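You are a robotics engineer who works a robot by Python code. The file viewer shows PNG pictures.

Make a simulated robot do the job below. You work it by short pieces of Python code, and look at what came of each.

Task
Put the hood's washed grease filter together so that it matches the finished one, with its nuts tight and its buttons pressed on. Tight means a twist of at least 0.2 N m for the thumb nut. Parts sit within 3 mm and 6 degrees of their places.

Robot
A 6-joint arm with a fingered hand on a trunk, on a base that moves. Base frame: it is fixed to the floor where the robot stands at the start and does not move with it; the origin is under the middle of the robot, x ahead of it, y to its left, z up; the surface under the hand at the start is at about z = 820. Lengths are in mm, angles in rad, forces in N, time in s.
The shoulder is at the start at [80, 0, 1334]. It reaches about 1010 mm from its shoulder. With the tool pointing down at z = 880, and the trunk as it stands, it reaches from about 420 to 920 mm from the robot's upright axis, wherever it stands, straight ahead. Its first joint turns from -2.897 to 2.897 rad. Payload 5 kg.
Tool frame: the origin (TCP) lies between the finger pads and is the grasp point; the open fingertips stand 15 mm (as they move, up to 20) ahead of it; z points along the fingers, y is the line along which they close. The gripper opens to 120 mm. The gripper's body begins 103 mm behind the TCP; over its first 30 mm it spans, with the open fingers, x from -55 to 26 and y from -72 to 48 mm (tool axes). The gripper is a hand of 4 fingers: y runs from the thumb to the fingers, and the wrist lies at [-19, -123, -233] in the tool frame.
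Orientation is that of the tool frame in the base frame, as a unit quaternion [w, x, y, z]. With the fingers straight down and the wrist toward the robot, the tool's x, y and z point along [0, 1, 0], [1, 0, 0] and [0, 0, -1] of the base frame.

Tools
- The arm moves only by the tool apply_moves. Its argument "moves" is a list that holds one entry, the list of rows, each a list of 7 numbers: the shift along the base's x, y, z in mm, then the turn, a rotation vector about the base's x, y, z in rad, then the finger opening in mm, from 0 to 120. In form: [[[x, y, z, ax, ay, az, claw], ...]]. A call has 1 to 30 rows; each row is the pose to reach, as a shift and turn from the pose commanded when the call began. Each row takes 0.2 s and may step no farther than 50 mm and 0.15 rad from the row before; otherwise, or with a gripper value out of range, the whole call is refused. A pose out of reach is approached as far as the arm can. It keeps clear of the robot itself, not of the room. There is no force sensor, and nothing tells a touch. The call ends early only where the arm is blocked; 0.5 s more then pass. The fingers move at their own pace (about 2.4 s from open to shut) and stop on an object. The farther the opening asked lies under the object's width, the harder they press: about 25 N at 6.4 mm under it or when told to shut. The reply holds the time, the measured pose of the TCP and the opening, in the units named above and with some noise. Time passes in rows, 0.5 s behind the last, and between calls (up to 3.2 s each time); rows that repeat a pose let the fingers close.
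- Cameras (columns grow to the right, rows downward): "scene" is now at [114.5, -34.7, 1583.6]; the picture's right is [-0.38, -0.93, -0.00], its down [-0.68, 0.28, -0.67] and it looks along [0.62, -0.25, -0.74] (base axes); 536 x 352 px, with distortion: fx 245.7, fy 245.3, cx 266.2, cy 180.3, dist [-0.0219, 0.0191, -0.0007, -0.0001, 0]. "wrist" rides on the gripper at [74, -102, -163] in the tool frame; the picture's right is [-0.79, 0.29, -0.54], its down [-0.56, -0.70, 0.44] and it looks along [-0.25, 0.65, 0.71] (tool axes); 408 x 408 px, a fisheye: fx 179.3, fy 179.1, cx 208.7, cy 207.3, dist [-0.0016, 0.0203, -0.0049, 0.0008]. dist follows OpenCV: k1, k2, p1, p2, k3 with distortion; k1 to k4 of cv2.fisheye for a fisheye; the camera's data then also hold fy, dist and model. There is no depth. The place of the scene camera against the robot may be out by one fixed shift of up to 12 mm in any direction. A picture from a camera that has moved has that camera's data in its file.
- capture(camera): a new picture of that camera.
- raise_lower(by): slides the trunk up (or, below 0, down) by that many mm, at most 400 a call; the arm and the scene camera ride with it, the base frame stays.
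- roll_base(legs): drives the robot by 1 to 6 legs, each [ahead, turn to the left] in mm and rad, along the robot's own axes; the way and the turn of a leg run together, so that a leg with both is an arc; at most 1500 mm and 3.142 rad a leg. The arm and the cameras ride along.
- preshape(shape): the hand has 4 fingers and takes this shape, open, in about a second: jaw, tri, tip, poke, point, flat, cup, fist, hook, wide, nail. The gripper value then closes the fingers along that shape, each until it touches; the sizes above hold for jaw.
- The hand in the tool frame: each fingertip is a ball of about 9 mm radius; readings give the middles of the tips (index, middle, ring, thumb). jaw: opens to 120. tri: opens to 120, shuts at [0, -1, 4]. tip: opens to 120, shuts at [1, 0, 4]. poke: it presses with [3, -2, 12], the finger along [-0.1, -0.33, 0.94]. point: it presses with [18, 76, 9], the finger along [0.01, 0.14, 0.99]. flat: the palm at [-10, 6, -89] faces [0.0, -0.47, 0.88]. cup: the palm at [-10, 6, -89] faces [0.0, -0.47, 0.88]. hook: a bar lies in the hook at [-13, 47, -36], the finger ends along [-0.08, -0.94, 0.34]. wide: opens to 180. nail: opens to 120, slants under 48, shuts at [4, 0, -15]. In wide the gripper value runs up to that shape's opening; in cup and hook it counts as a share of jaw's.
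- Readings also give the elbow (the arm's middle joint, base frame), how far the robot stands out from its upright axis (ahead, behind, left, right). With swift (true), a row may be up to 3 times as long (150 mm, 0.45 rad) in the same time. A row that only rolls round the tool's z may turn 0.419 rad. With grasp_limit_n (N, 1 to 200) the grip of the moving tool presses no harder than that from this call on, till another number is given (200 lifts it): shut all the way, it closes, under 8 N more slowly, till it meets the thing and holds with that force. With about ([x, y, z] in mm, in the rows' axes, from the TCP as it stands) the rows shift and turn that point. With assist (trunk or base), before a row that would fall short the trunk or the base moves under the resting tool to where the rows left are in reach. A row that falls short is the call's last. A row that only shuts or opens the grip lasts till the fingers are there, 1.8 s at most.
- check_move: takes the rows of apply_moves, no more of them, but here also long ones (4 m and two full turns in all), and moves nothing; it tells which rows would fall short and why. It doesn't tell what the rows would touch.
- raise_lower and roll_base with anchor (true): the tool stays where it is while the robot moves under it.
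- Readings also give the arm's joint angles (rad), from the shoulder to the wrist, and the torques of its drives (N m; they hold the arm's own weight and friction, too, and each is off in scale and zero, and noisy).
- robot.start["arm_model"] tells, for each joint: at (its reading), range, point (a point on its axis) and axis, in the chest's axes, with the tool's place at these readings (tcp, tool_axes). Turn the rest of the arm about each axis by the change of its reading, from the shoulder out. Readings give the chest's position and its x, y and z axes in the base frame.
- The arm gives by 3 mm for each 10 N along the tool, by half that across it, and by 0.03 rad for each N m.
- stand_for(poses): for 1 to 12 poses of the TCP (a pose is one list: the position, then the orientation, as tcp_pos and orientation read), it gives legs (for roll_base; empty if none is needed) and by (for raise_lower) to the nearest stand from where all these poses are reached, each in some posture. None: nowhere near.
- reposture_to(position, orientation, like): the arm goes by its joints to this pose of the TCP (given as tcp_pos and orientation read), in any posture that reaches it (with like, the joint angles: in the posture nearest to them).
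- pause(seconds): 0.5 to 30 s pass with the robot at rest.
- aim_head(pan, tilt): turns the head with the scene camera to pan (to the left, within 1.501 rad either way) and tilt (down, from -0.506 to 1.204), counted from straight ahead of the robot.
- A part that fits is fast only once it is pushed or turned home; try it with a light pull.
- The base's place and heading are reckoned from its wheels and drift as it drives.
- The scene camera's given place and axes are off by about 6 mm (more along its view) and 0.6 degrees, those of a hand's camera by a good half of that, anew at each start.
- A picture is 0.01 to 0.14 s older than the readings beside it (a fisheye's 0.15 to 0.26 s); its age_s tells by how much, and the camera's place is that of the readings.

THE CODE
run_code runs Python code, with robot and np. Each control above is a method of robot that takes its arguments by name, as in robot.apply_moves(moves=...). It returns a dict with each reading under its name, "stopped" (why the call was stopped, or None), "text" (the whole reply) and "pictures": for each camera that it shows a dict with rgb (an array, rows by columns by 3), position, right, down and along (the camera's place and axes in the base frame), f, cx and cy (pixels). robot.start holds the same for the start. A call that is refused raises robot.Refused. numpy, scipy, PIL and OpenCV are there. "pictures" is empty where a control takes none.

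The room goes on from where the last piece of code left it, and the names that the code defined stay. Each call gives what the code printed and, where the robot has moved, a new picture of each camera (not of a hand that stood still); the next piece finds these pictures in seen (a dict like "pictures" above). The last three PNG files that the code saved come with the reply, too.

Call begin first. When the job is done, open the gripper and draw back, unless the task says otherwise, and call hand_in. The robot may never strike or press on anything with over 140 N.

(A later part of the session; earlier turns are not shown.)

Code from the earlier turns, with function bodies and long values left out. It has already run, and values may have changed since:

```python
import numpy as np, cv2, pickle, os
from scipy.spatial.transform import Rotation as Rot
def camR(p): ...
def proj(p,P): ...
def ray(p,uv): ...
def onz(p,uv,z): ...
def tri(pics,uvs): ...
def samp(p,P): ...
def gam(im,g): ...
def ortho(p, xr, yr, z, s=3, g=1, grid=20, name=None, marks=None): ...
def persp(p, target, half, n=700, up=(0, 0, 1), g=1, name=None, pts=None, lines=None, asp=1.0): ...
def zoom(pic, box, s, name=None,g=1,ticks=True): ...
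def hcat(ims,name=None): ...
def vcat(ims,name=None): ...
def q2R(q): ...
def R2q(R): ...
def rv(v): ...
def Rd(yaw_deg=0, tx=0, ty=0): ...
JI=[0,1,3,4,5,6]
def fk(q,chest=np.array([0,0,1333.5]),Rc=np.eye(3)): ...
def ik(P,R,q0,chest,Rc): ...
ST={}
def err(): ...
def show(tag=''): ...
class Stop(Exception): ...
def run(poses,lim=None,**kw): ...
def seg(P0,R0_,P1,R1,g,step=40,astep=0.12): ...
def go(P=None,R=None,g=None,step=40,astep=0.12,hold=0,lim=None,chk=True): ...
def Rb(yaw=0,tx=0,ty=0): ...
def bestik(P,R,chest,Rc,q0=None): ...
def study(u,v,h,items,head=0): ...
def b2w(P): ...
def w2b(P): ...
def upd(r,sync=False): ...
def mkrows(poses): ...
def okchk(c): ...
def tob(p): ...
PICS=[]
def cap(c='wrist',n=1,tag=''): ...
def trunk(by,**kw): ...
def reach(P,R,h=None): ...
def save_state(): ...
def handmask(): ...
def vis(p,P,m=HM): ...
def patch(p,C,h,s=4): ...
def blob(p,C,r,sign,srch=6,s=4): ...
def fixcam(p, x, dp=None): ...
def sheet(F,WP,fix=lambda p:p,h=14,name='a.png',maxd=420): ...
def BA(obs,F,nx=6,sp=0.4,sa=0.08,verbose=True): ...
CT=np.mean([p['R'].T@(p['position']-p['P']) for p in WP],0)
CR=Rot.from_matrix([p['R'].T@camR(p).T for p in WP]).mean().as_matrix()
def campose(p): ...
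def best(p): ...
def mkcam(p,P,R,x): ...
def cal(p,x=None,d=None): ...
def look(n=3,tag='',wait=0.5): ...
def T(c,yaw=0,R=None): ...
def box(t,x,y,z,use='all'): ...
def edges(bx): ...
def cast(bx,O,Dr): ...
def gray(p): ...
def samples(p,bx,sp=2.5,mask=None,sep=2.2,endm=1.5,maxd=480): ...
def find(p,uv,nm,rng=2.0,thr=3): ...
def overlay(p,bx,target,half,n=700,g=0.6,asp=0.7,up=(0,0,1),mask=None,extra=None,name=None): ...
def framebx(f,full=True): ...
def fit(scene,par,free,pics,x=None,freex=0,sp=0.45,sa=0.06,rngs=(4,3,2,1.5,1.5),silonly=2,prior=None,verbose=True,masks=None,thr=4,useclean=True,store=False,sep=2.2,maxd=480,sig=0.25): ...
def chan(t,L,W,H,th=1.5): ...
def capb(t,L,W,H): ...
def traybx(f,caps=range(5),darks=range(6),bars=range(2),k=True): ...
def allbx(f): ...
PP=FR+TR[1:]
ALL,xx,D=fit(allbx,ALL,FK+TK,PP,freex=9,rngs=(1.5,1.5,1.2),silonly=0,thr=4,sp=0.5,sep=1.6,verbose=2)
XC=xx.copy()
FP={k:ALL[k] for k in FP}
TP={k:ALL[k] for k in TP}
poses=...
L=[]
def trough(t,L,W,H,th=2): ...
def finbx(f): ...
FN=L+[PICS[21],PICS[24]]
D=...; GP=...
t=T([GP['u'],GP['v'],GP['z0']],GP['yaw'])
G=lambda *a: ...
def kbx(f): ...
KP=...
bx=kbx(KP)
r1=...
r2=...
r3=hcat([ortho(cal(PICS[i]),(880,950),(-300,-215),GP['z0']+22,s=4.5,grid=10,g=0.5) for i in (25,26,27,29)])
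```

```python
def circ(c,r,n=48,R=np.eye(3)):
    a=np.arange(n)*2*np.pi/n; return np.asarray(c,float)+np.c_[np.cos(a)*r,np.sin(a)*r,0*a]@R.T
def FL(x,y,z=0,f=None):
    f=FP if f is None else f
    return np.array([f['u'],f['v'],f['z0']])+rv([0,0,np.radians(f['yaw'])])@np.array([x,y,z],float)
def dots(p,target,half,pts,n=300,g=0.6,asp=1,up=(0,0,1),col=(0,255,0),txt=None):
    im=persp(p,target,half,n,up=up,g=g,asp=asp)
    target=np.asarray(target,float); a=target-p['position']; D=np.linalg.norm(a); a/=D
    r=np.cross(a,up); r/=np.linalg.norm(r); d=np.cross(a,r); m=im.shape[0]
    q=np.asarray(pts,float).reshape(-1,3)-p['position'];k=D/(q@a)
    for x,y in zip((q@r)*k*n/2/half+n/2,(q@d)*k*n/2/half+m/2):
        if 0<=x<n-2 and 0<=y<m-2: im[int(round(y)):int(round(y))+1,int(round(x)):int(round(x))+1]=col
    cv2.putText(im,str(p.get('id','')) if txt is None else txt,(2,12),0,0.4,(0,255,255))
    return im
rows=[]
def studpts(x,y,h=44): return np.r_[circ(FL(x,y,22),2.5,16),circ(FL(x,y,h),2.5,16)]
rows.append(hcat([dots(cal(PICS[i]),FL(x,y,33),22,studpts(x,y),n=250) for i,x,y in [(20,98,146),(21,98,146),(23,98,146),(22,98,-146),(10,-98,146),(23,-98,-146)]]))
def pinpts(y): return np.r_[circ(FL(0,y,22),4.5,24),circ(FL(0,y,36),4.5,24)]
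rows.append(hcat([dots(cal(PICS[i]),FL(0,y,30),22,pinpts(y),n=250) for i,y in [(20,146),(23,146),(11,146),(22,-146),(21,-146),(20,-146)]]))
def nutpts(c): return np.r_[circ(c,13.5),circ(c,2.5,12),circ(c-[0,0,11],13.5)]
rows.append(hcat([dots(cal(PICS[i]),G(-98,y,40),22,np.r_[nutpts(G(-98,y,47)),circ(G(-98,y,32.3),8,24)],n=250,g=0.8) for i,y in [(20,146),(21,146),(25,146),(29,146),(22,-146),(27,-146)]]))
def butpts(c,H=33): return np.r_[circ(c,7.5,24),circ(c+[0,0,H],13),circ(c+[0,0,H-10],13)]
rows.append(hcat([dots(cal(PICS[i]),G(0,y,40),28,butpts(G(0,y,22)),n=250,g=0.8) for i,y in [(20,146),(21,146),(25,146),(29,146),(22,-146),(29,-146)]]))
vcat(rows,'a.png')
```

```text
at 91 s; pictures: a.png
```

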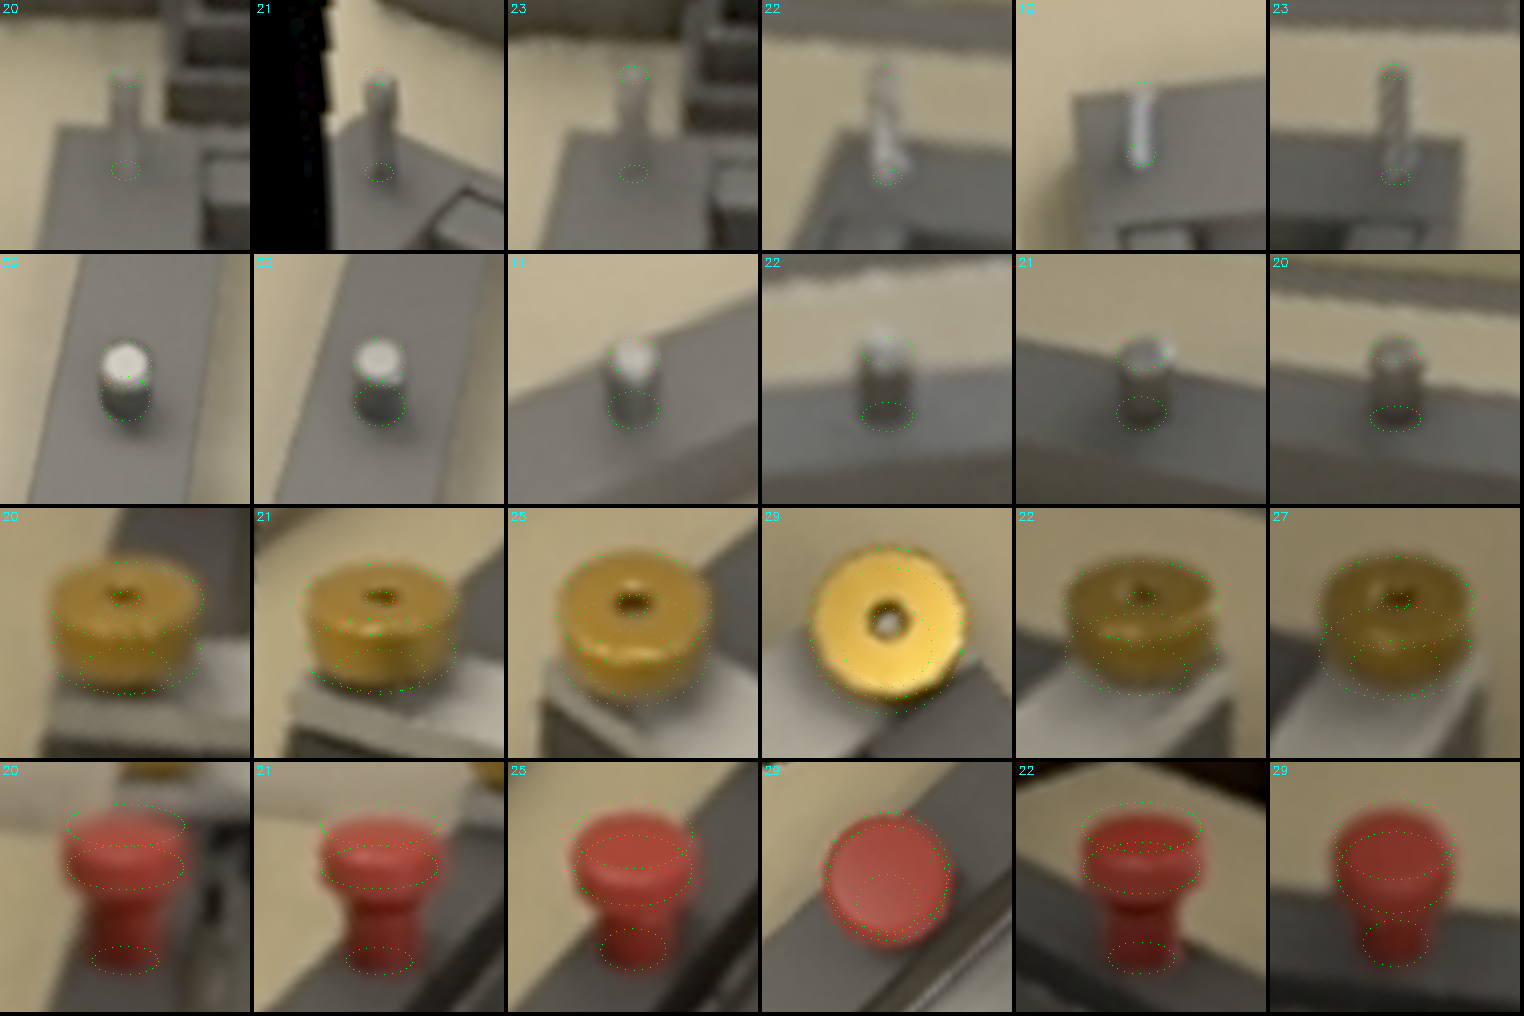

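```python
save_state()
go((800,-300,1000),Rd(-40))
ims=[];SH={}
for shp in ['tip','nail','tri']:
    r=upd(robot.preshape(shape=shp)); row=[]
    for g in ([60,40,30,10,0] if shp!='nail' else [60,48,40,30,20,10,0]):
        go(g=g,hold=1); p=look(n=1,tag=shp); SH[shp,g]=p
        print(shp,g,ST['gap'],ST['tips'].tolist())
        if g in (40,30,10,0): row.append(zoom(p,(165,170,275,300),3,g=0.7,ticks=False))
    ims.append(hcat(row))
vcat(ims,'a.png')
```

```text
tip 60 58.6 [[0.1, 39.7, 4.2], [-12.0, -3.9, -54.9], [-32.7, -7.9, -66.0], [0.4, -39.8, 3.9]]
tip 40 40.0 [[-0.3, 28.9, 4.8], [-11.1, -4.5, -55.1], [-33.5, -7.5, -64.4], [-0.1, -30.1, 3.1]]
tip 30 31.7 [[1.3, 22.2, 4.1], [-10.7, -3.7, -56.4], [-33.5, -7.5, -64.4], [-0.5, -24.6, 2.9]]
tip 10 11.6 [[2.5, 14.7, 4.7], [-10.7, -3.7, -56.4], [-32.9, -8.0, -65.0], [-0.3, -15.6, 3.2]]
tip 0 0.0 [[2.9, 5.8, 4.0], [-11.1, -4.5, -65.9], [-33.2, -6.6, -74.4], [-0.6, -6.5, 2.8]]
nail 60 60.1 [[-0.6, 39.0, -5.3], [-10.5, -4.4, -55.5], [-33.7, -7.2, -65.9], [-0.3, -40.4, -5.8]]
nail 48 48.1 [[1.9, 33.7, -15.2], [-11.0, -4.4, -55.2], [-33.0, -8.1, -65.8], [2.7, -33.4, -16.4]]
nail 40 39.7 [[2.4, 28.4, -14.9], [-12.4, -3.5, -54.2], [-33.0, -8.1, -65.8], [2.7, -29.5, -16.7]]
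nail 30 30.4 [[3.9, 23.9, -13.9], [-12.4, -3.5, -54.2], [-33.0, -8.5, -64.7], [1.9, -24.7, -16.8]]
nail 20 20.9 [[3.8, 18.2, -15.3], [-12.0, -3.3, -55.6], [-33.0, -8.5, -64.7], [3.6, -19.8, -17.2]]
nail 10 10.0 [[4.9, 14.2, -15.2], [-11.8, -3.8, -55.0], [-33.1, -8.3, -65.0], [2.8, -15.2, -17.6]]
nail 0 0.2 [[5.3, 5.9, -14.0], [-11.7, -4.8, -66.8], [-33.3, -6.5, -75.9], [2.9, -8.4, -17.3]]
tri 60 59.0 [[11.8, 38.8, 4.5], [-11.9, 38.5, 4.4], [-33.0, -7.7, -64.9], [-0.7, -39.7, 3.1]]
tri 40 39.6 [[10.7, 29.0, 4.9], [-11.0, 28.7, 5.4], [-32.9, -7.3, -66.3], [-0.1, -29.9, 4.4]]
tri 30 29.4 [[10.4, 22.9, 5.4], [-10.4, 23.9, 5.0], [-33.3, -8.4, -64.1], [0.2, -25.3, 4.0]]
tri 10 8.8 [[10.7, 14.4, 4.7], [-12.5, 13.9, 4.6], [-32.9, -8.1, -65.7], [-0.1, -15.4, 3.8]]
tri 0 0.0 [[13.0, 5.9, 3.6], [-14.1, -0.2, 1.6], [-32.8, -7.5, -74.0], [1.5, 0.7, 1.7]]
at 129 s; pictures: scene, wrist, a.png
```

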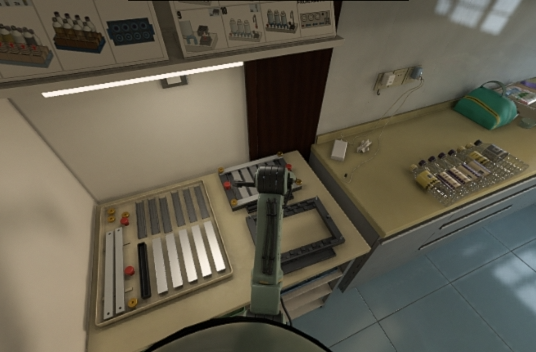

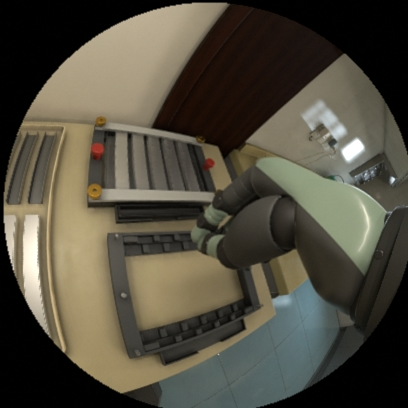

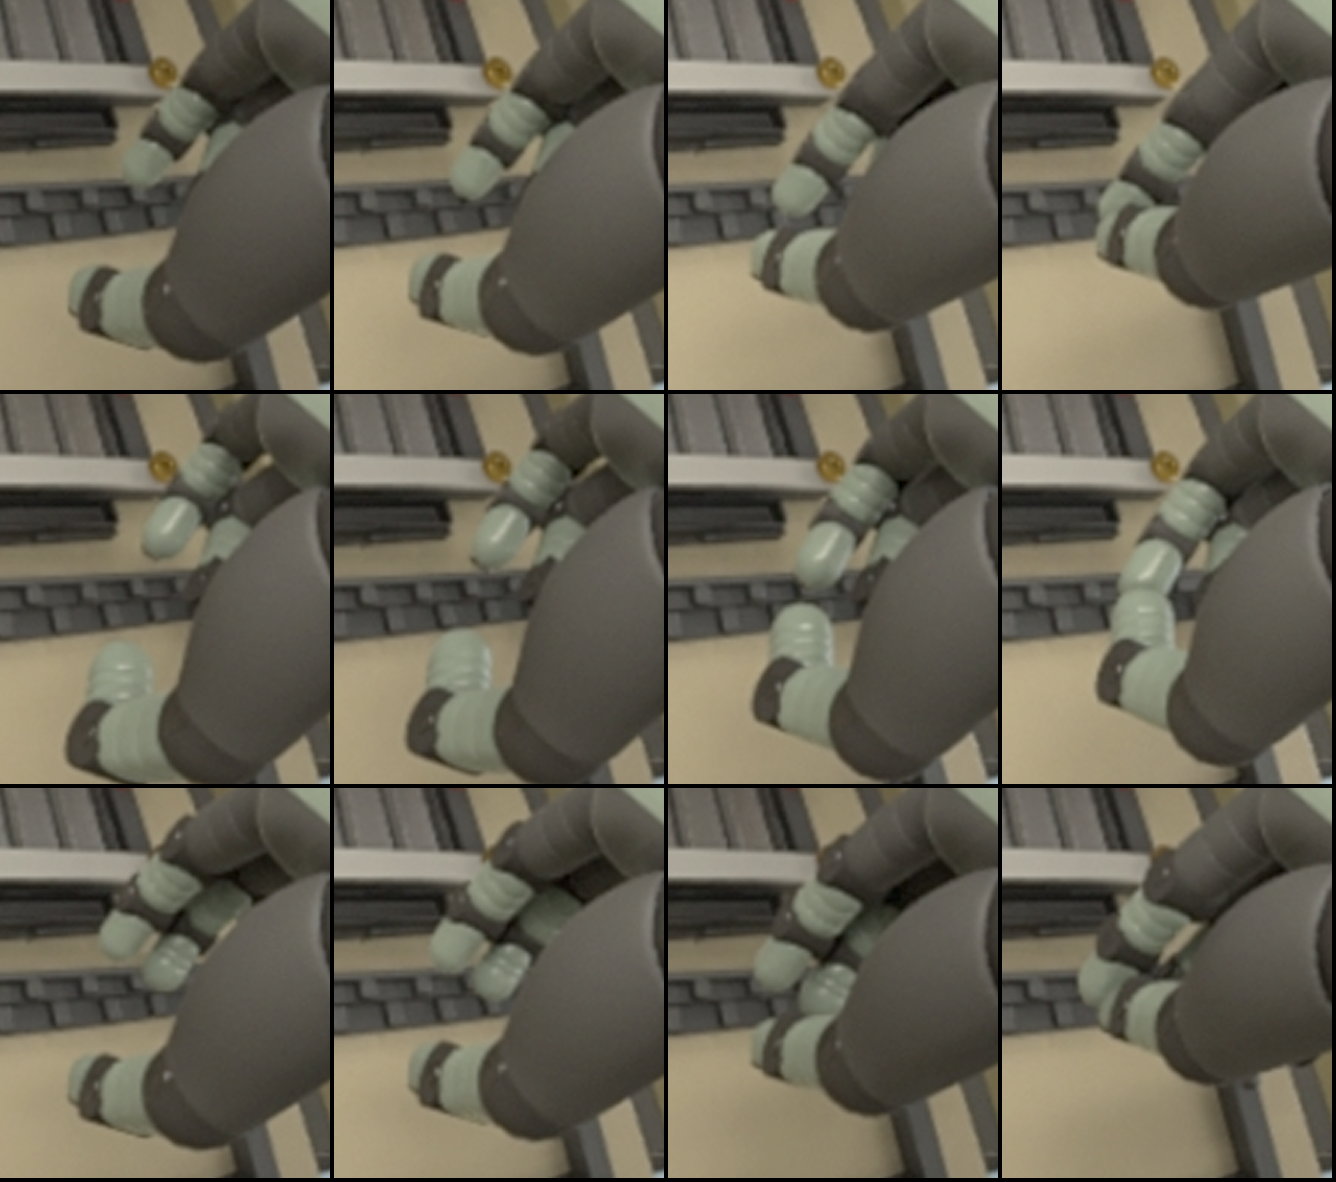

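```python
go(g=60)
for P,R in [((620,-470,980),Rd(-10,-10)),((600,-330,980),Rd(-30,-10))]: print(reach(P,R))
go((620,-470,980),Rd(-10,-10)); a=look(); 
go((600,-330,980),Rd(-30,-10)); b=look()
print(cal(a)['position'],cal(b)['position'])
hcat([zoom(p,(0,130,280,408),2.5 and 3,g=0.5) for p in (a,b)],'a.png')
```

```text
e 0.0 q [ 1.23  0.25  1.91  0.7  -1.65 -0.82] el [ 359. -173. 1033.] wr [ 458. -461. 1188.]
e 0.0 q [ 1.01 -0.17  2.4   0.36 -1.48 -0.39] el [ 298.  -16. 1011.] wr [ 450. -266. 1188.]
[ 509.08 -376.6  1120.25] [ 526.39 -204.76 1119.98]
at 135 s; pictures: scene, wrist, a.png
```

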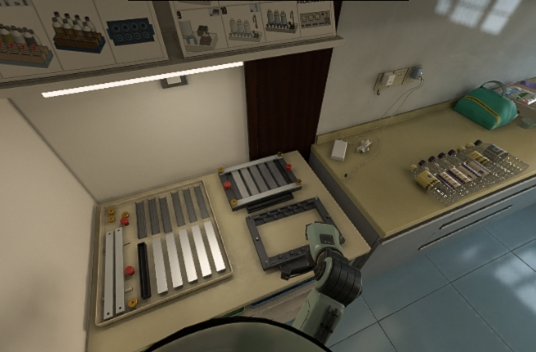

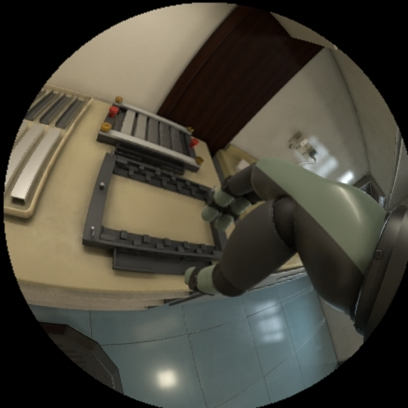

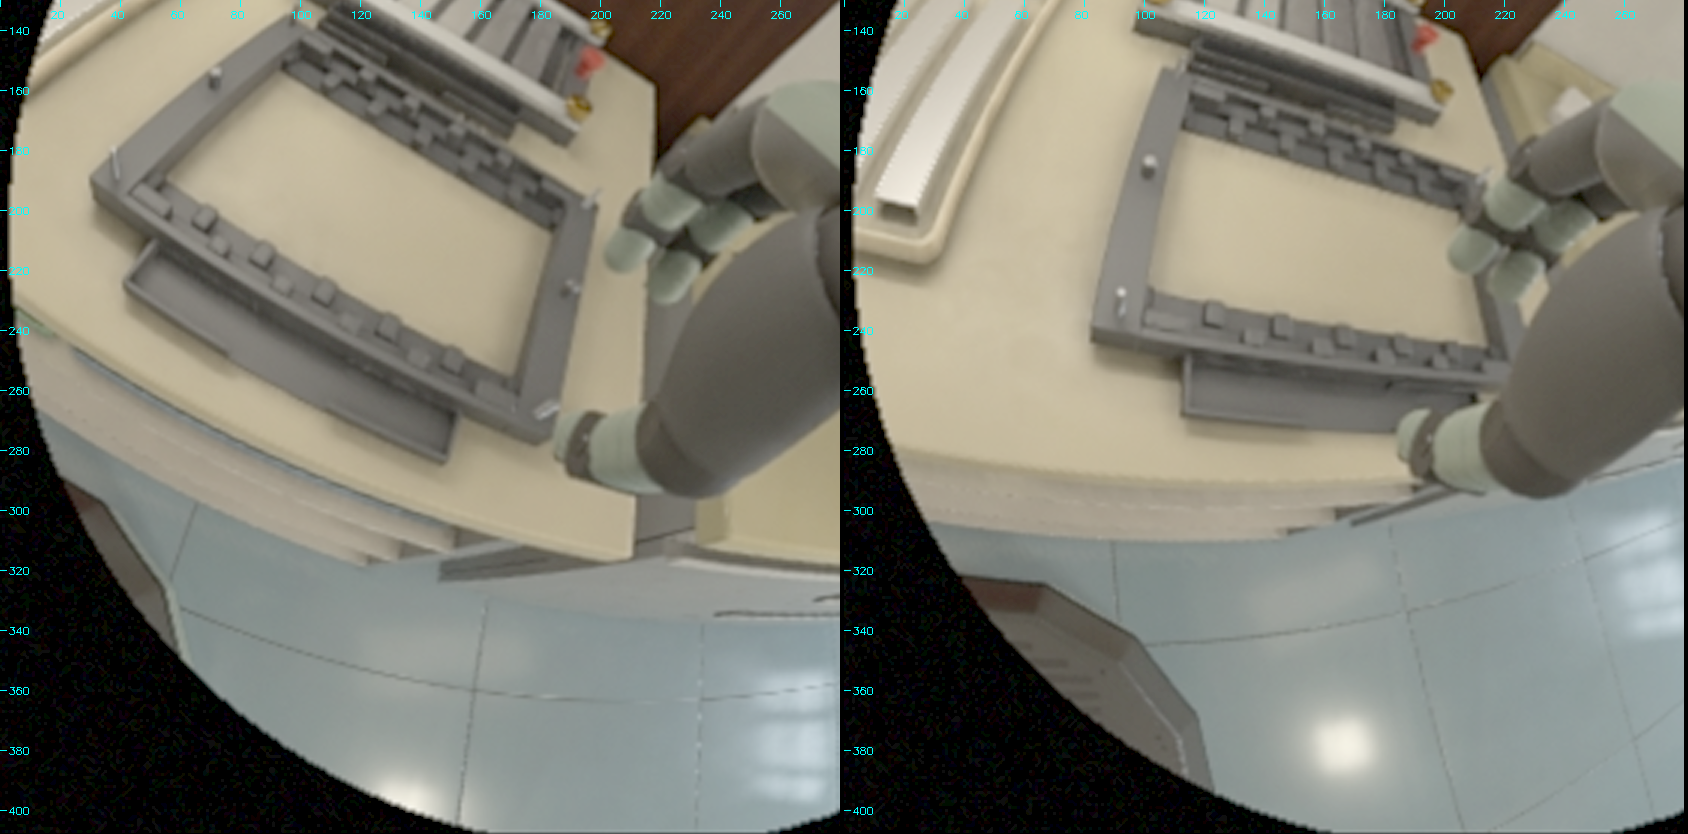

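```python
A,Bc=cal(a),cal(b)
print('shelf corner',tri([A,Bc],[(121,318),(145,309)]))
print('base corner',tri([A,Bc],[(35,297),(68,324)]),tri([A,Bc],[(55,324),(97,341)]))
print('top edge',onz(A,[(100,287),(180,307)],822.4),onz(Bc,[(60,285),(150,290)],822.4))
for z in (100,200,300): print(z,onz(Bc,[(30,304),(90,310)],z)[:,:2].round().tolist(),onz(A,[(30,273),(100,311)],z)[:,:2].round().tolist(),'base',onz(Bc,[(42,322),(68,324),(97,341),(119,368)],z)[:,:2].round().tolist())
def study2(u,v,h,items):
    chest=np.array([u,v,h],float);Rc=np.eye(3)
    print('stand',u,v,h)
    for n,P,Rs in items:
        s=n.ljust(8)
        for y in Rs:
            y=y if isinstance(y,tuple) else (y,)
            q,e=bestik(np.array(P,float),Rd(*y),chest,Rc)
            el=fk(q,chest,Rc)[2][3]
            s+=' | %s: '%str(y)+('X%.0f'%e if e>0.5 else 'q4 %.1f q6 %.2f el %d,%d'%(q[3],q[5],el[0],el[2]))
        print(s)
items=[('nutfar',(1110,280,840),[20,(20,-15)]),('d0',(1032,174,840),[90]),('d0up',(1032,174,900),[90]),('d3',(1032,30,840),[90,-90]),('d5',(1032,-66,840),[90,-90]),('d5up',(1032,-66,900),[90,-90]),('c0',(812,127,840),[90,-90]),('c2',(812,30,840),[90,-90]),('c4',(812,-66,840),[90,-90]),('bar',(853,285,845),[90]),('s0',(760,-254,840),[-93]),('s0up',(760,-254,890),[-93]),('s5',(750,-474,840),[-93,87]),('barF',(657,-359,870),[-3]),('barB',(853,-369,870),[-3]),('drip',(627,-357,850),[-3])]
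for h in (1300,1420): study2(265,-42,h,items)
```

```text
shelf corner (array([ 609.04, -567.73,   28.47]), [array([-0.1,  0.2]), array([-0. , -0.2])])
base corner (array([ 524.23, -127.67,  195.12]), [array([ 0., -0.]), array([-0.,  0.])]) (array([ 451.21, -254.29,  192.8 ]), [array([-0.2,  0.5]), array([-0. , -0.5])])
top edge [[ 572.42 -383.85  822.4 ]
 [ 583.73 -527.09  822.4 ]] [[ 582.29 -168.06  822.4 ]
 [ 581.31 -317.36  822.4 ]]
100 [[603.0, 78.0], [601.0, -238.0]] [[621.0, -25.0], [602.0, -439.0]] base [[523.0, 13.0], [524.0, -120.0], [441.0, -259.0], [291.0, -347.0]]
200 [[595.0, 50.0], [593.0, -235.0]] [[610.0, -60.0], [593.0, -433.0]] base [[523.0, -8.0], [524.0, -128.0], [449.0, -254.0], [314.0, -333.0]]
300 [[588.0, 22.0], [586.0, -232.0]] [[599.0, -94.0], [584.0, -427.0]] base [[524.0, -29.0], [525.0, -136.0], [458.0, -248.0], [337.0, -319.0]]
stand 265 -42 1300
nutfar   | (20,): q4 0.5 q6 -0.90 el 686,1121 | (20, -15): q4 0.9 q6 -0.78 el 631,1031
d0       | (90,): q4 0.4 q6 -1.42 el 719,1144
d0up     | (90,): q4 0.7 q6 -1.60 el 712,1127
d3       | (90,): q4 0.5 q6 -1.58 el 714,1127 | (-90,): q4 0.7 q6 -1.78 el 684,1095
d5       | (90,): X4 | (-90,): q4 0.9 q6 -1.77 el 674,1062
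d5up     | (90,): q4 0.5 q6 -1.75 el 716,1149 | (-90,): q4 1.0 q6 -1.89 el 679,1070
c0       | (90,): q4 1.8 q6 -1.94 el 521,931 | (-90,): X84
c2       | (90,): X14 | (-90,): X65
c4       | (90,): X42 | (-90,): X37
bar      | (90,): q4 1.5 q6 -1.71 el 569,969
s0       | (-93,): q4 2.0 q6 -1.97 el 454,906
s0up     | (-93,): X17
s5       | (-93,): q4 1.7 q6 -1.67 el 490,935 | (87,): X10
barF     | (-3,): q4 2.1 q6 -1.87 el 395,904
barB     | (-3,): q4 1.7 q6 -1.62 el 500,948
drip     | (-3,): q4 2.2 q6 -1.85 el 378,898
stand 265 -42 1420
nutfar   | (20,): X32 | (20, -15): X5
d0       | (90,): X32
d0up     | (90,): X13
d3       | (90,): X29 | (-90,): X20
d5       | (90,): X38 | (-90,): X6
d5up     | (90,): X19 | (-90,): q4 0.6 q6 -1.62 el 678,1189
c0       | (90,): q4 1.5 q6 -1.68 el 492,1038 | (-90,): X8
c2       | (90,): q4 1.5 q6 -1.80 el 492,1039 | (-90,): q4 1.5 q6 -1.99 el 480,1038
c4       | (90,): q4 1.4 q6 -1.90 el 505,1046 | (-90,): q4 1.6 q6 -1.89 el 461,1028
bar      | (90,): q4 1.2 q6 -1.45 el 553,1077
s0       | (-93,): q4 1.8 q6 -1.69 el 417,1017
s0up     | (-93,): q4 1.9 q6 -1.81 el 428,1020
s5       | (-93,): q4 1.5 q6 -1.39 el 469,1042 | (87,): X20
barF     | (-3,): q4 1.9 q6 -1.56 el 369,1014
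barB     | (-3,): q4 1.5 q6 -1.33 el 476,1050
drip     | (-3,): q4 1.9 q6 -1.55 el 357,1012
at 135 s; pictures: none, as the robot has not moved
```

```python
go((740,-400,980),Rd(-20))
r=upd(robot.roll_base(legs=[[35,0]]),True); show(); print(r['robot x, y, heading'],ST['chest'])
L=[]
for P,R in [((780,-400,950),Rd(-20)),((760,-380,950),Rd(-93)),((800,-250,960),Rd(-20))]:
    go(P,R); L.append(look(tag='fr'))
FP5,_,D=fit(framebx,FP,['u','v','yaw','z0'],L,rngs=(4,3,2,1.5),silonly=2,thr=3,sep=1.6)
print(FP['u'],FP['v'],FP['yaw'],FP['z0'])
```

```text
P [ 778.84 -397.06  980.4 ] err [0. 0. 0.] [0. 0. 0.] gap 59.9 q [ 0.81  0.29  1.92  0.28 -1.63 -0.37] el [ 457. -160. 1045.]
[253.5, -96.9, -0.221] [ 271.89  -43.17 1419.6 ]
u=754.76(0.27) v=-363.59(0.27) yaw=-3.01(0.04) z0=822.77(0.27)
49 893 0.13 [ 0.03  0.37 -0.64 -0.02  0.01  0.03]
50 588 0.10 [ 0.14  0.48  0.75  0.02 -0.01 -0.04]
51 568 0.14 [-0.17 -0.86 -0.11 -0.03 -0.    0.01]
D rms [0.13 0.61 0.57 0.02 0.01 0.03] med 0.1228586947788514
754.8462873781104 -363.8472745938031 -2.9990000471748783 822.4521238096543
at 146 s; pictures: scene, wrist
```

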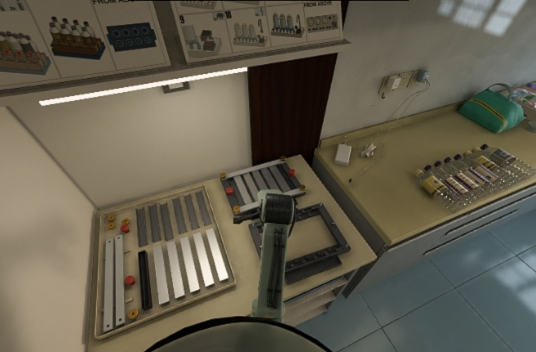

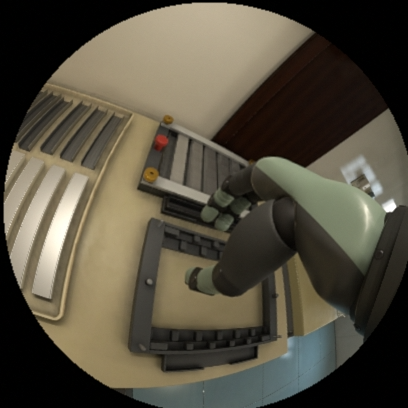

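```python
FP.update({k:FP5[k] for k in ('u','v','yaw')}); FP['z0']=822.5
def mkmask(poly):
    m=np.zeros((408,408),np.uint8); cv2.circle(m,(208,207),198,1,-1); cv2.fillPoly(m,[np.array(poly)],0); return m
HM=mkmask([(270,152),(240,166),(215,184),(196,210),(194,230),(183,250),(180,268),(183,288),(215,302),(250,298),(298,264),(325,310),(365,340),(408,300),(408,200),(380,203),(345,178)])
def loc(p,scene=None,par=None,mask=None,rngs=(3,2,1.5),sp=1.5,sa=0.2,thr=3,v=False,silonly=0):
    _,_,D=fit(scene or framebx,par or FP,[],[p],rngs=rngs,silonly=silonly,thr=thr,sep=1.6,sp=sp,sa=sa,verbose=v,masks=[HM if mask is None else mask],store=True)
    c=cal(p); return c['P'],c['R']
def rdeg(A,Bm): return np.degrees(Rot.from_matrix(A@Bm.T).as_rotvec())
Rs=Rd(-93)
go((760,-380,950),Rs,g=32); c0=FL(0,-20,0)
go((c0[0],c0[1],870),Rs)
L=[]
for z in [843,840,839,838,837,836,835,834]:
    go((c0[0],c0[1],z),step=10); p=look(n=2); P,R=loc(p); L.append(p)
    print(z,'vis',P-ST['cP'],rdeg(R,Rs),'read',err()[0],'tq',ST['tq'][JI],'tips',ST['tips'][[0,1,3],2])
    if P[2]-z>2.8: break
go((c0[0],c0[1],870))
hcat([zoom(p,(170,190,250,300),3,g=0.7,ticks=False) for p in L[-6:]],'a.png')
```

```text
843 vis [-2.12 -1.1   0.69] [ 0.03 -0.22 -0.41] read [-2.28 -1.58  0.1 ] tq [ 1.22 15.91  8.99 -1.2   0.54 -0.04] tips [4.9 6.1 4.2]
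840 vis [-2.08 -1.07  0.65] [ 0.03 -0.26 -0.41] read [-2.12 -0.93  1.6 ] tq [ 0.39 16.46  8.39 -1.19  0.54  0.  ] tips [4.9 6.1 4.2]
839 vis [-2.04 -1.17  0.47] [ 0.04 -0.24 -0.4 ] read [-1.65 -2.16  1.2 ] tq [ 0.97 15.95  8.64 -1.14  0.46  0.01] tips [4.9 6.1 4.2]
838 vis [-2.04 -1.14  0.36] [ 0.03 -0.26 -0.41] read [-2.19 -1.56  1.3 ] tq [ 0.77 16.32  8.05 -1.26  0.5  -0.02] tips [4.9 6.1 4.2]
837 vis [-2.04 -1.18  0.26] [ 0.02 -0.28 -0.4 ] read [-2.49 -1.11  1.  ] tq [ 0.83 16.21  8.87 -1.14  0.56  0.01] tips [4.9 6.1 4.2]
836 vis [-2.01 -1.26  0.09] [ 0.03 -0.27 -0.41] read [-2.09 -1.54 -0.1 ] tq [ 0.46 16.1   8.09 -1.23  0.49 -0.07] tips [4.9 6.1 4.2]
835 vis [-1.97 -1.3   0.48] [ 0.04 -0.3  -0.42] read [-2.07 -1.64  0.3 ] tq [ 0.13 15.27  7.45 -1.13  0.37 -0.01] tips [4.9 6.1 4.2]
834 vis [-1.95 -1.43  1.22] [ 0.12 -0.32 -0.43] read [-2.26 -2.19  0.1 ] tq [ 0.   14.49  6.94 -0.89  0.38 -0.07] tips [4.7 6.1 2.5]
at 159 s; pictures: scene, wrist, a.png
```

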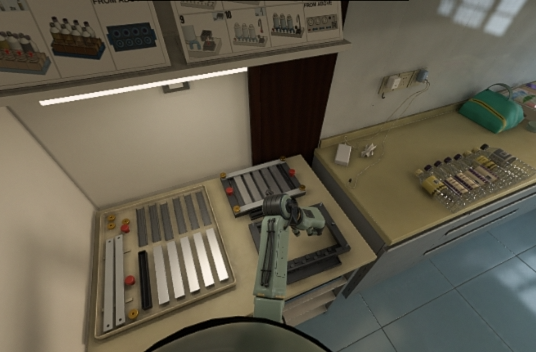

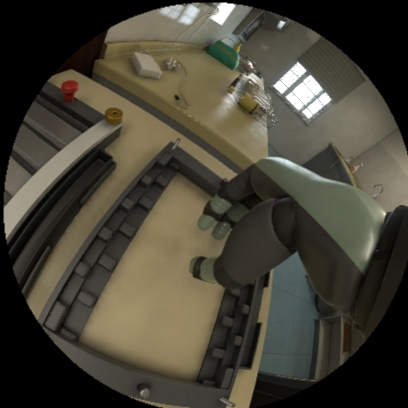

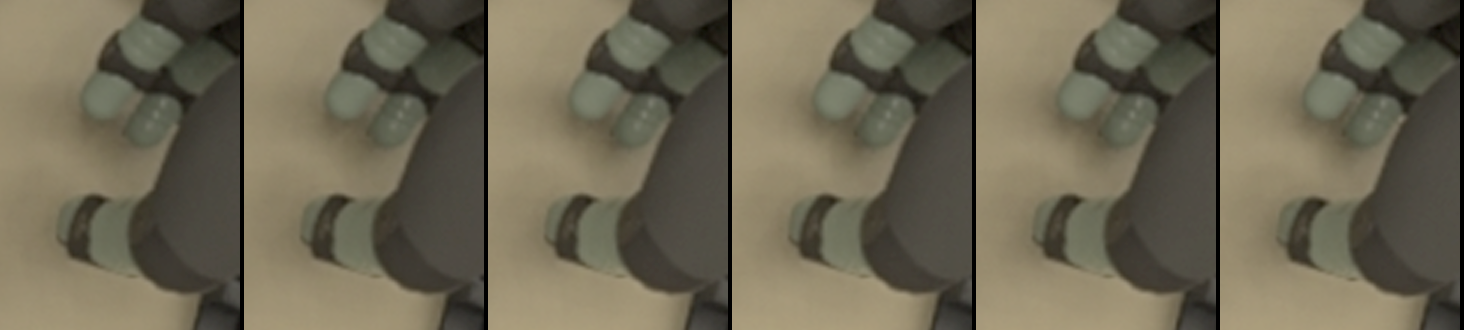

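```python
def resync(P,R): ST['cP']=np.array(P,float);ST['cR']=R.copy()
go((c0[0],c0[1],930)); p=look(n=2); P,R=loc(p); print(P-ST['cP'],rdeg(R,ST['cR'])); resync(P,R)
poses=[((850,-250,950),Rd(-50,-10)),((830,-80,915),Rd(-10,-30)),((1000,-40,915),Rd(-10,-30)),((1000,-40,915),Rd(-60,-25)),((980,90,915),Rd(40,-30))]
for P,R in poses: print(reach(P,R))
L=[]
go(*poses[0]); go((830,-80,960),Rd(-10,-30))
for P,R in poses[1:]:
    go(P,R); L.append(look(tag='tray'))
print([p['id'] for p in L])
vcat([hcat([persp(cal(L[0]),(712,-40,832),60,n=750,g=0.8,asp=0.5),persp(cal(L[1]),(935,5,832),60,n=750,g=0.8,asp=0.5)]),hcat([persp(cal(L[1]),(1110,-30,832),60,n=750,g=0.7,asp=0.5),persp(cal(L[3]),(935,100,832),60,n=750,g=0.8,asp=0.5)])],'a.png')
```

```text
[-1.27 -1.79  0.73] [-0.12 -0.09 -0.38]
e 0.0 q [ 0.23  0.11  2.   -0.45 -1.41  0.54] el [ 428.  -63. 1019.] wr [ 731. -139. 1158.]
e 0.0 q [ 0.06 -0.3   2.09 -0.17 -0.63  0.18] el [ 268.  -38. 1019.] wr [ 607.  -60. 1055.]
e 0.0 q [-0.06  0.12  1.66 -0.35 -0.66  0.37] el [ 437.  -39. 1020.] wr [ 777.  -20. 1055.]
e 0.0 q [-0.33  0.46  1.23 -1.06 -1.45  1.37] el [ 554.   24. 1072.] wr [ 878.  132. 1074.]
e 0.0 q [ 0.04  0.23  1.52  0.89 -0.94 -0.98] el [ 481.  -50. 1032.] wr [ 822.  -68. 1055.]
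[61, 62, 63, 64]
at 175 s; pictures: scene, wrist, a.png
```

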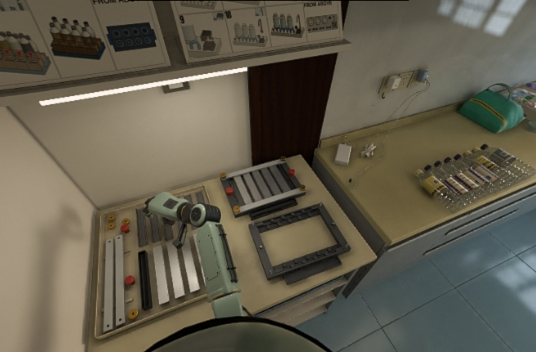

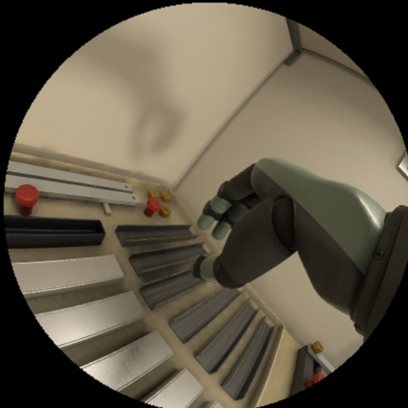

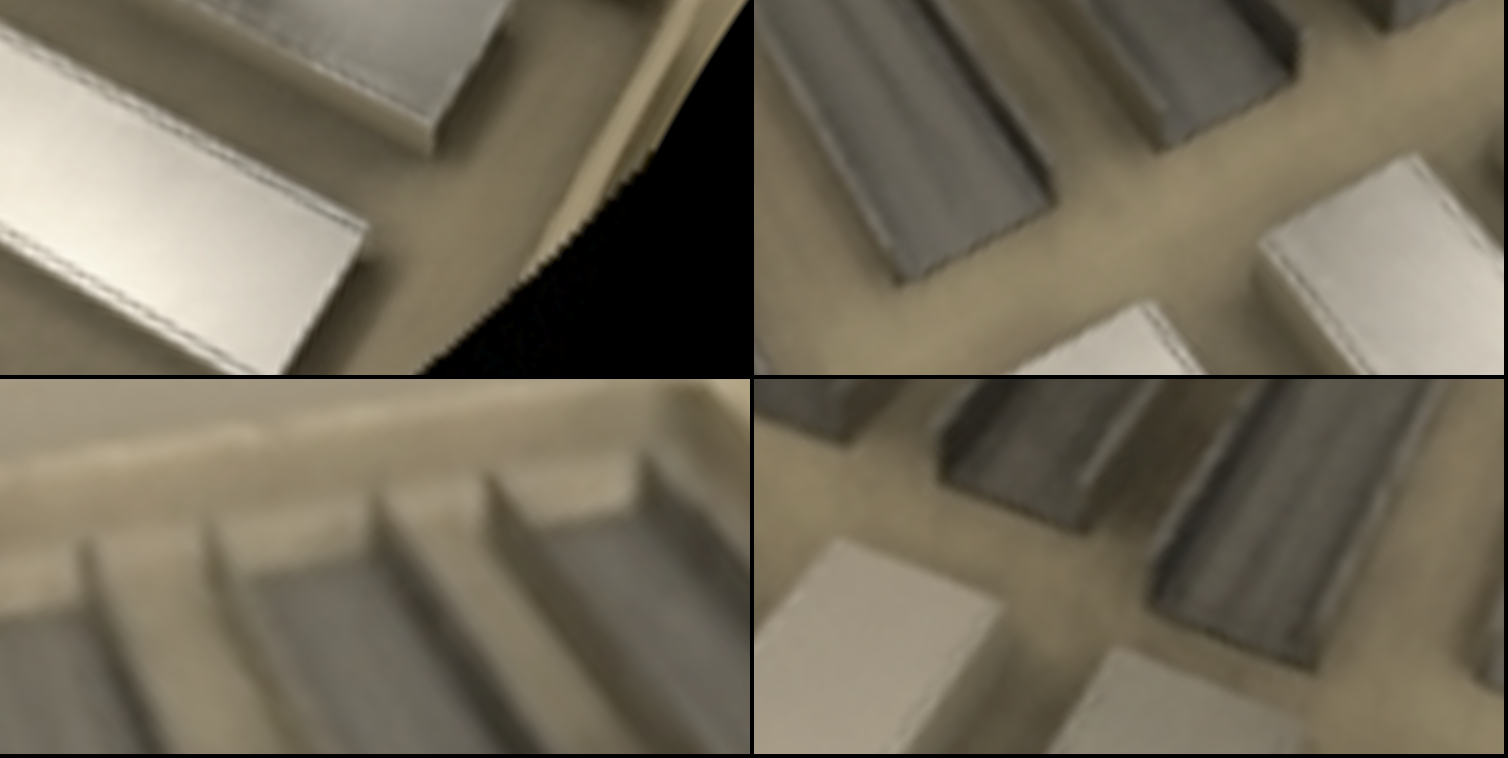

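```python
def darkb(t,L,W,H,th): return chan(t,L,W,H,th)
def capU(t,L,W,H,th=1.5): return [box(t,(-L/2,L/2),(-W/2,W/2),(H-th,H)),box(t,(-L/2,L/2),(-W/2,-W/2+th),(0,H)),box(t,(-L/2,L/2),(W/2,W/2-th),(0,H))]
LEFT=dict(caps=[0,1,2,3,4],darks=[0,1,2,3,4,5],bars=[0,1],k=True)
def traybx(f):
    o=[]
    for i in LEFT['caps']: o+=capU(T([f[f'cu{i}'],f[f'cv{i}'],f['zt']],f[f'cy{i}']),f['cL'],f['cW'],f['cH'])
    for i in LEFT['darks']: o+=chan(T([f[f'du{i}'],f[f'dv{i}'],f['zt']],f[f'dy{i}']),f['dL'],f['dW'],f['dH'],f['dt'])
    for i in LEFT['bars']: o+=capb(T([f[f'bu{i}'],f[f'bv{i}'],f['bz']-f['bT']],f[f'by{i}']),f['bL'],f['bW'],f['bT'])
    if LEFT['k']: o+=capb(T([f['ku'],f['kv'],f['zt']],f['ky']),f['kL'],f['kW'],f['kH'])
    return o
TP.update(dt=1.5,dH=13,kW=24,kL=198,kH=21)
TK=[k for k in TP if k!='dt']
TV=L+[PICS[i] for i in (13,14,15,16,17,18,19)]
TP3,_,D=fit(traybx,TP,TK,TV,rngs=(2,1.5,1.5,1.2),silonly=0,thr=4,sep=1.0,store=True)
bx=traybx(TP3)
vcat([hcat([overlay(cal(L[0]),bx,(712,-40,832),50,n=750,g=0.8,asp=0.5),overlay(cal(L[1]),bx,(935,5,832),50,n=750,g=0.8,asp=0.5)]),hcat([overlay(cal(L[1]),bx,(1110,-30,832),50,n=750,g=0.7,asp=0.5),overlay(cal(L[3]),bx,(935,100,832),50,n=750,g=0.8,asp=0.5)])],'a.png')
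```

```text
zt=827.12(0.32) cL=205.59(0.26) cW=30.02(0.04) cH=12.98(0.09) dL=179.51(0.29) dW=29.51(0.06) dH=12.65(0.12) bL=314.65(0.54) bW=24.18(0.08) bz=841.96(0.36) bT=6.97(0.14) kL=196.91(0.44) kW=22.64(0.11) kH=22.94(0.14) cu0=812.09(0.18) cv0=126.39(0.16) cy0=-0.21(0.04) cu1=811.71(0.17) cv1=78.56(0.14) cy1=-0.22(0.03) cu2=811.37(0.16) cv2=30.71(0.15) cy2=-0.21(0.03) cu3=811.01(0.17) cv3=-17.31(0.18) cy3=-0.20(0.03) cu4=810.67(0.18) cv4=-65.31(0.22) cy4=-0.20(0.04) du0=1032.12(0.51) dv0=173.50(0.20) dy0=-0.26(0.08) du1=1031.85(0.36) dv1=125.47(0.17) dy1=-0.28(0.05) du2=1021.88(0.30) dv2=81.84(0.15) dy2=0.12(0.05) du3=1031.43(0.32) dv3=29.97(0.17) dy3=-0.16(0.06) du4=1030.91(0.33) dv4=-17.75(0.19) dy4=-0.18(0.05) du5=1030.64(0.34) dv5=-65.75(0.24) dy5=-0.25(0.05) bu0=852.72(0.29) bv0=284.43(0.33) by0=-0.26(0.04) bu1=855.91(0.31) bv1=252.62(0.29) by1=-0.01(0.04) ku=811.62(0.24) kv=177.00(0.21) ky=-0.38(0.06)
D rms [0.29 0.63 0.54 0.03 0.02 0.03] med 0.10692054292556266
at 175 s; pictures: a.png
```

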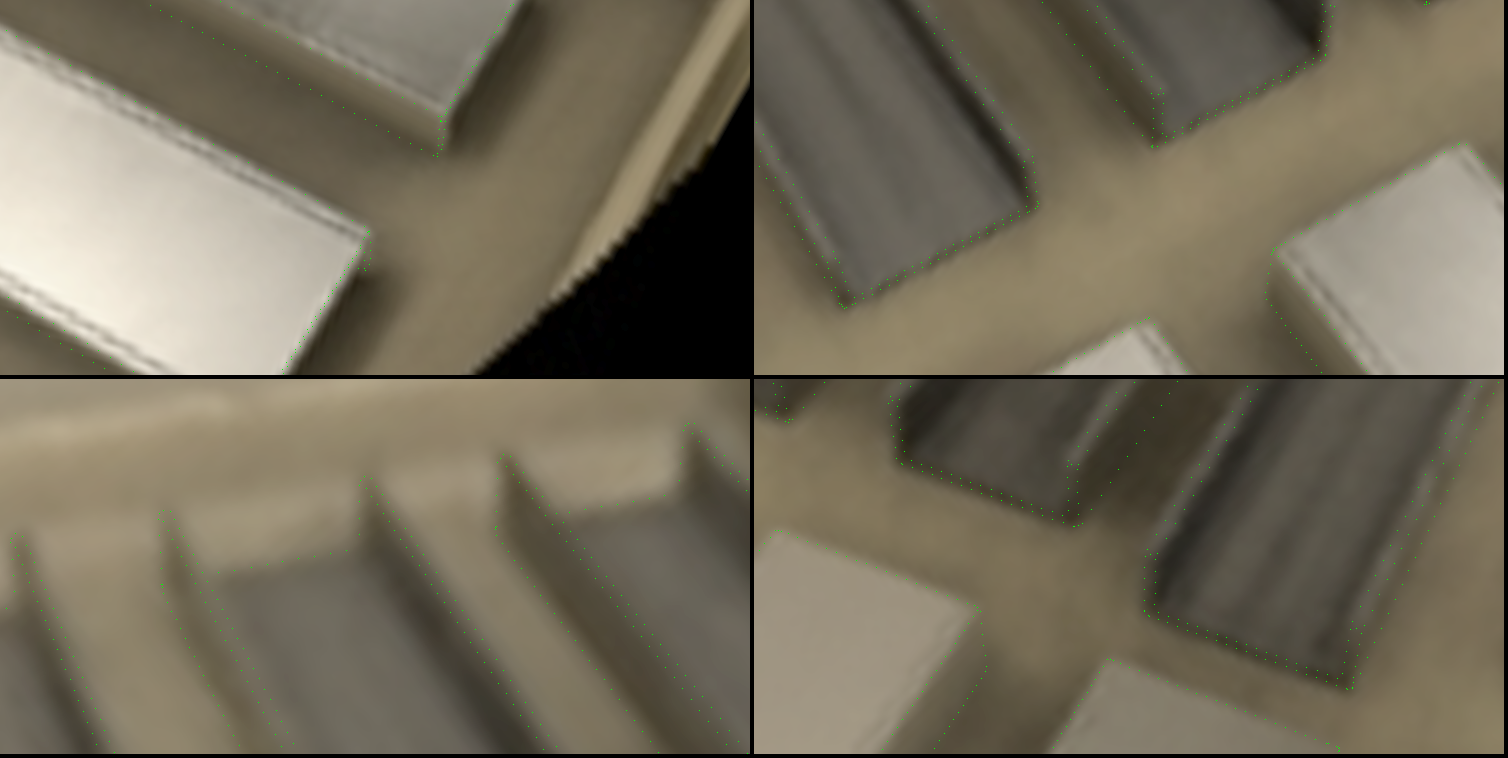

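```python
TP=TP3; TP.update(zt=826.5,cH=13.6,dH=13.5,dW=29.8,kH=23.3,bT=8)
def trunk_to(h):
    d=h-ST['chest'][2]
    if abs(d)>8:
        e=ST['cP']-ST['P'];Rr=ST['cR'].copy(); cp=ST['cP'].copy()
        r=upd(robot.raise_lower(by=float(d),anchor=True))
        if r['stopped']: print(r['text']); raise Stop('trunk')
def locT(p,**k): return loc(p,traybx,TP,**k)
go((950,30,950),Rd(0,-10))
print(reach((1031,44,900),Rd(-90),1330),reach((1031,44,841),Rd(-90),1330))
go((1000,44,910),Rd(-60))
trunk_to(1330); show()
go((1031,44,880),Rd(-90.2),g=7); p=look(); P,R=locT(p,v=True); print(P-ST['cP'],rdeg(R,ST['cR'])); show()
overlay(cal(p),traybx(TP),(1031,44,835),130,n=800,up=(0,-1,0),g=0.7,name='a.png');
```

```text
e 0.0 q [-0.32  0.95  0.77 -0.64 -1.87  1.73] el [ 686.   64. 1124.] wr [1012.  167. 1133.] e 0.0 q [-0.32  0.97  0.54 -0.62 -1.71  1.85] el [ 690.   65. 1132.] wr [1012.  167. 1074.]
 P [998.87  44.47 910.  ] err [-1.13  0.47  0.  ] [-0.11 -0.04  0.29] gap 31.8 q [-0.33  0.65  1.37 -0.65 -1.8   1.13] el [ 612.   39. 1032.]

65 595 0.15 [-0.53  0.89 -1.91  0.11 -0.13  0.06]
D rms [0. 0. 0. 0. 0. 0.] med 0.1522496160405938
[-1.06  0.62 -1.64] [ 0.11 -0.12  0.25]
 P [1029.41   43.24  879.7 ] err [-1.59 -0.76 -0.3 ] [-0.01  0.11  0.24] gap 6.7 q [-0.32  0.95  0.7  -0.63 -1.82  1.77] el [ 685.   63. 1125.]
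at 182 s; pictures: scene, wrist, a.png
```

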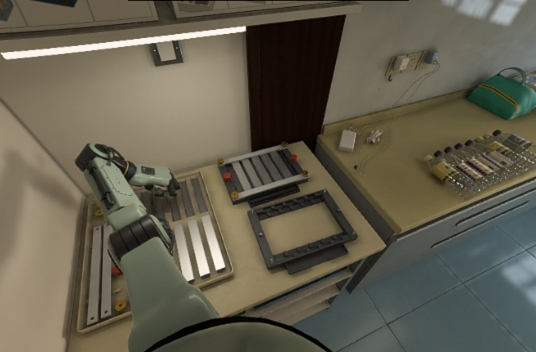

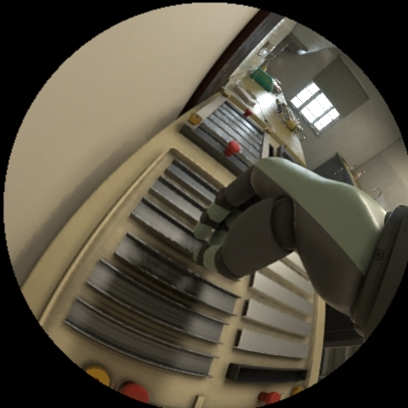

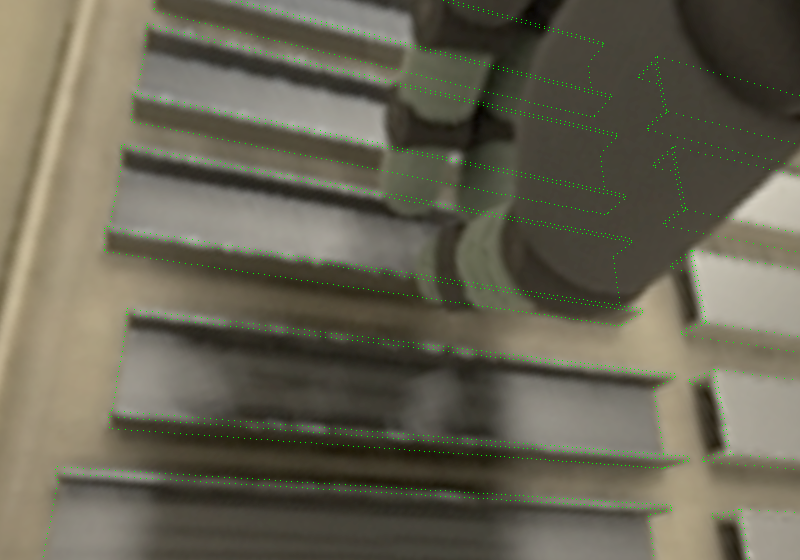

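```python
resync(P,R)
Rg=Rd(-90.16); tg=np.array([1031.4,29.97+14.15-0.6,0])
go(tg+[0,0,857],Rg,step=15); p=look(n=2); P,R=locT(p); print(P-ST['cP'],rdeg(R,ST['cR'])); resync(P,R)
go(tg+[0,0,846],Rg,step=6); p1=look(n=2); P,R=locT(p1); print(P-ST['cP'],rdeg(R,ST['cR']),ST['tq'][JI]); 
go(tg+[0,0,842],Rg,step=3); p2=look(n=2); P,R=locT(p2); print(P-ST['cP'],rdeg(R,ST['cR']),ST['tq'][JI],ST['tips'][[0,1,3]].tolist())
hcat([overlay(cal(q),traybx(TP),(1051,44,835),70,n=520,up=(0,-1,0),g=0.7,asp=0.9) for q in (p,p1,p2)],'a.png');
```

```text
[-0.08  0.18 -0.22] [ 0.12 -0.1   0.22]
[-0.04 -0.03  0.42] [ 0.24 -0.12 -0.34] [ 0.85 30.5   7.27 -1.43 -0.73 -0.04]
[0.01 0.08 2.22] [ 0.25 -0.09 -0.35] [ 0.87 29.22  5.63 -1.03 -0.56 -0.12] [[10.9, 12.0, 5.1], [-11.2, 12.0, 3.6], [0.2, -13.9, 2.9]]
at 186 s; pictures: scene, wrist, a.png
```

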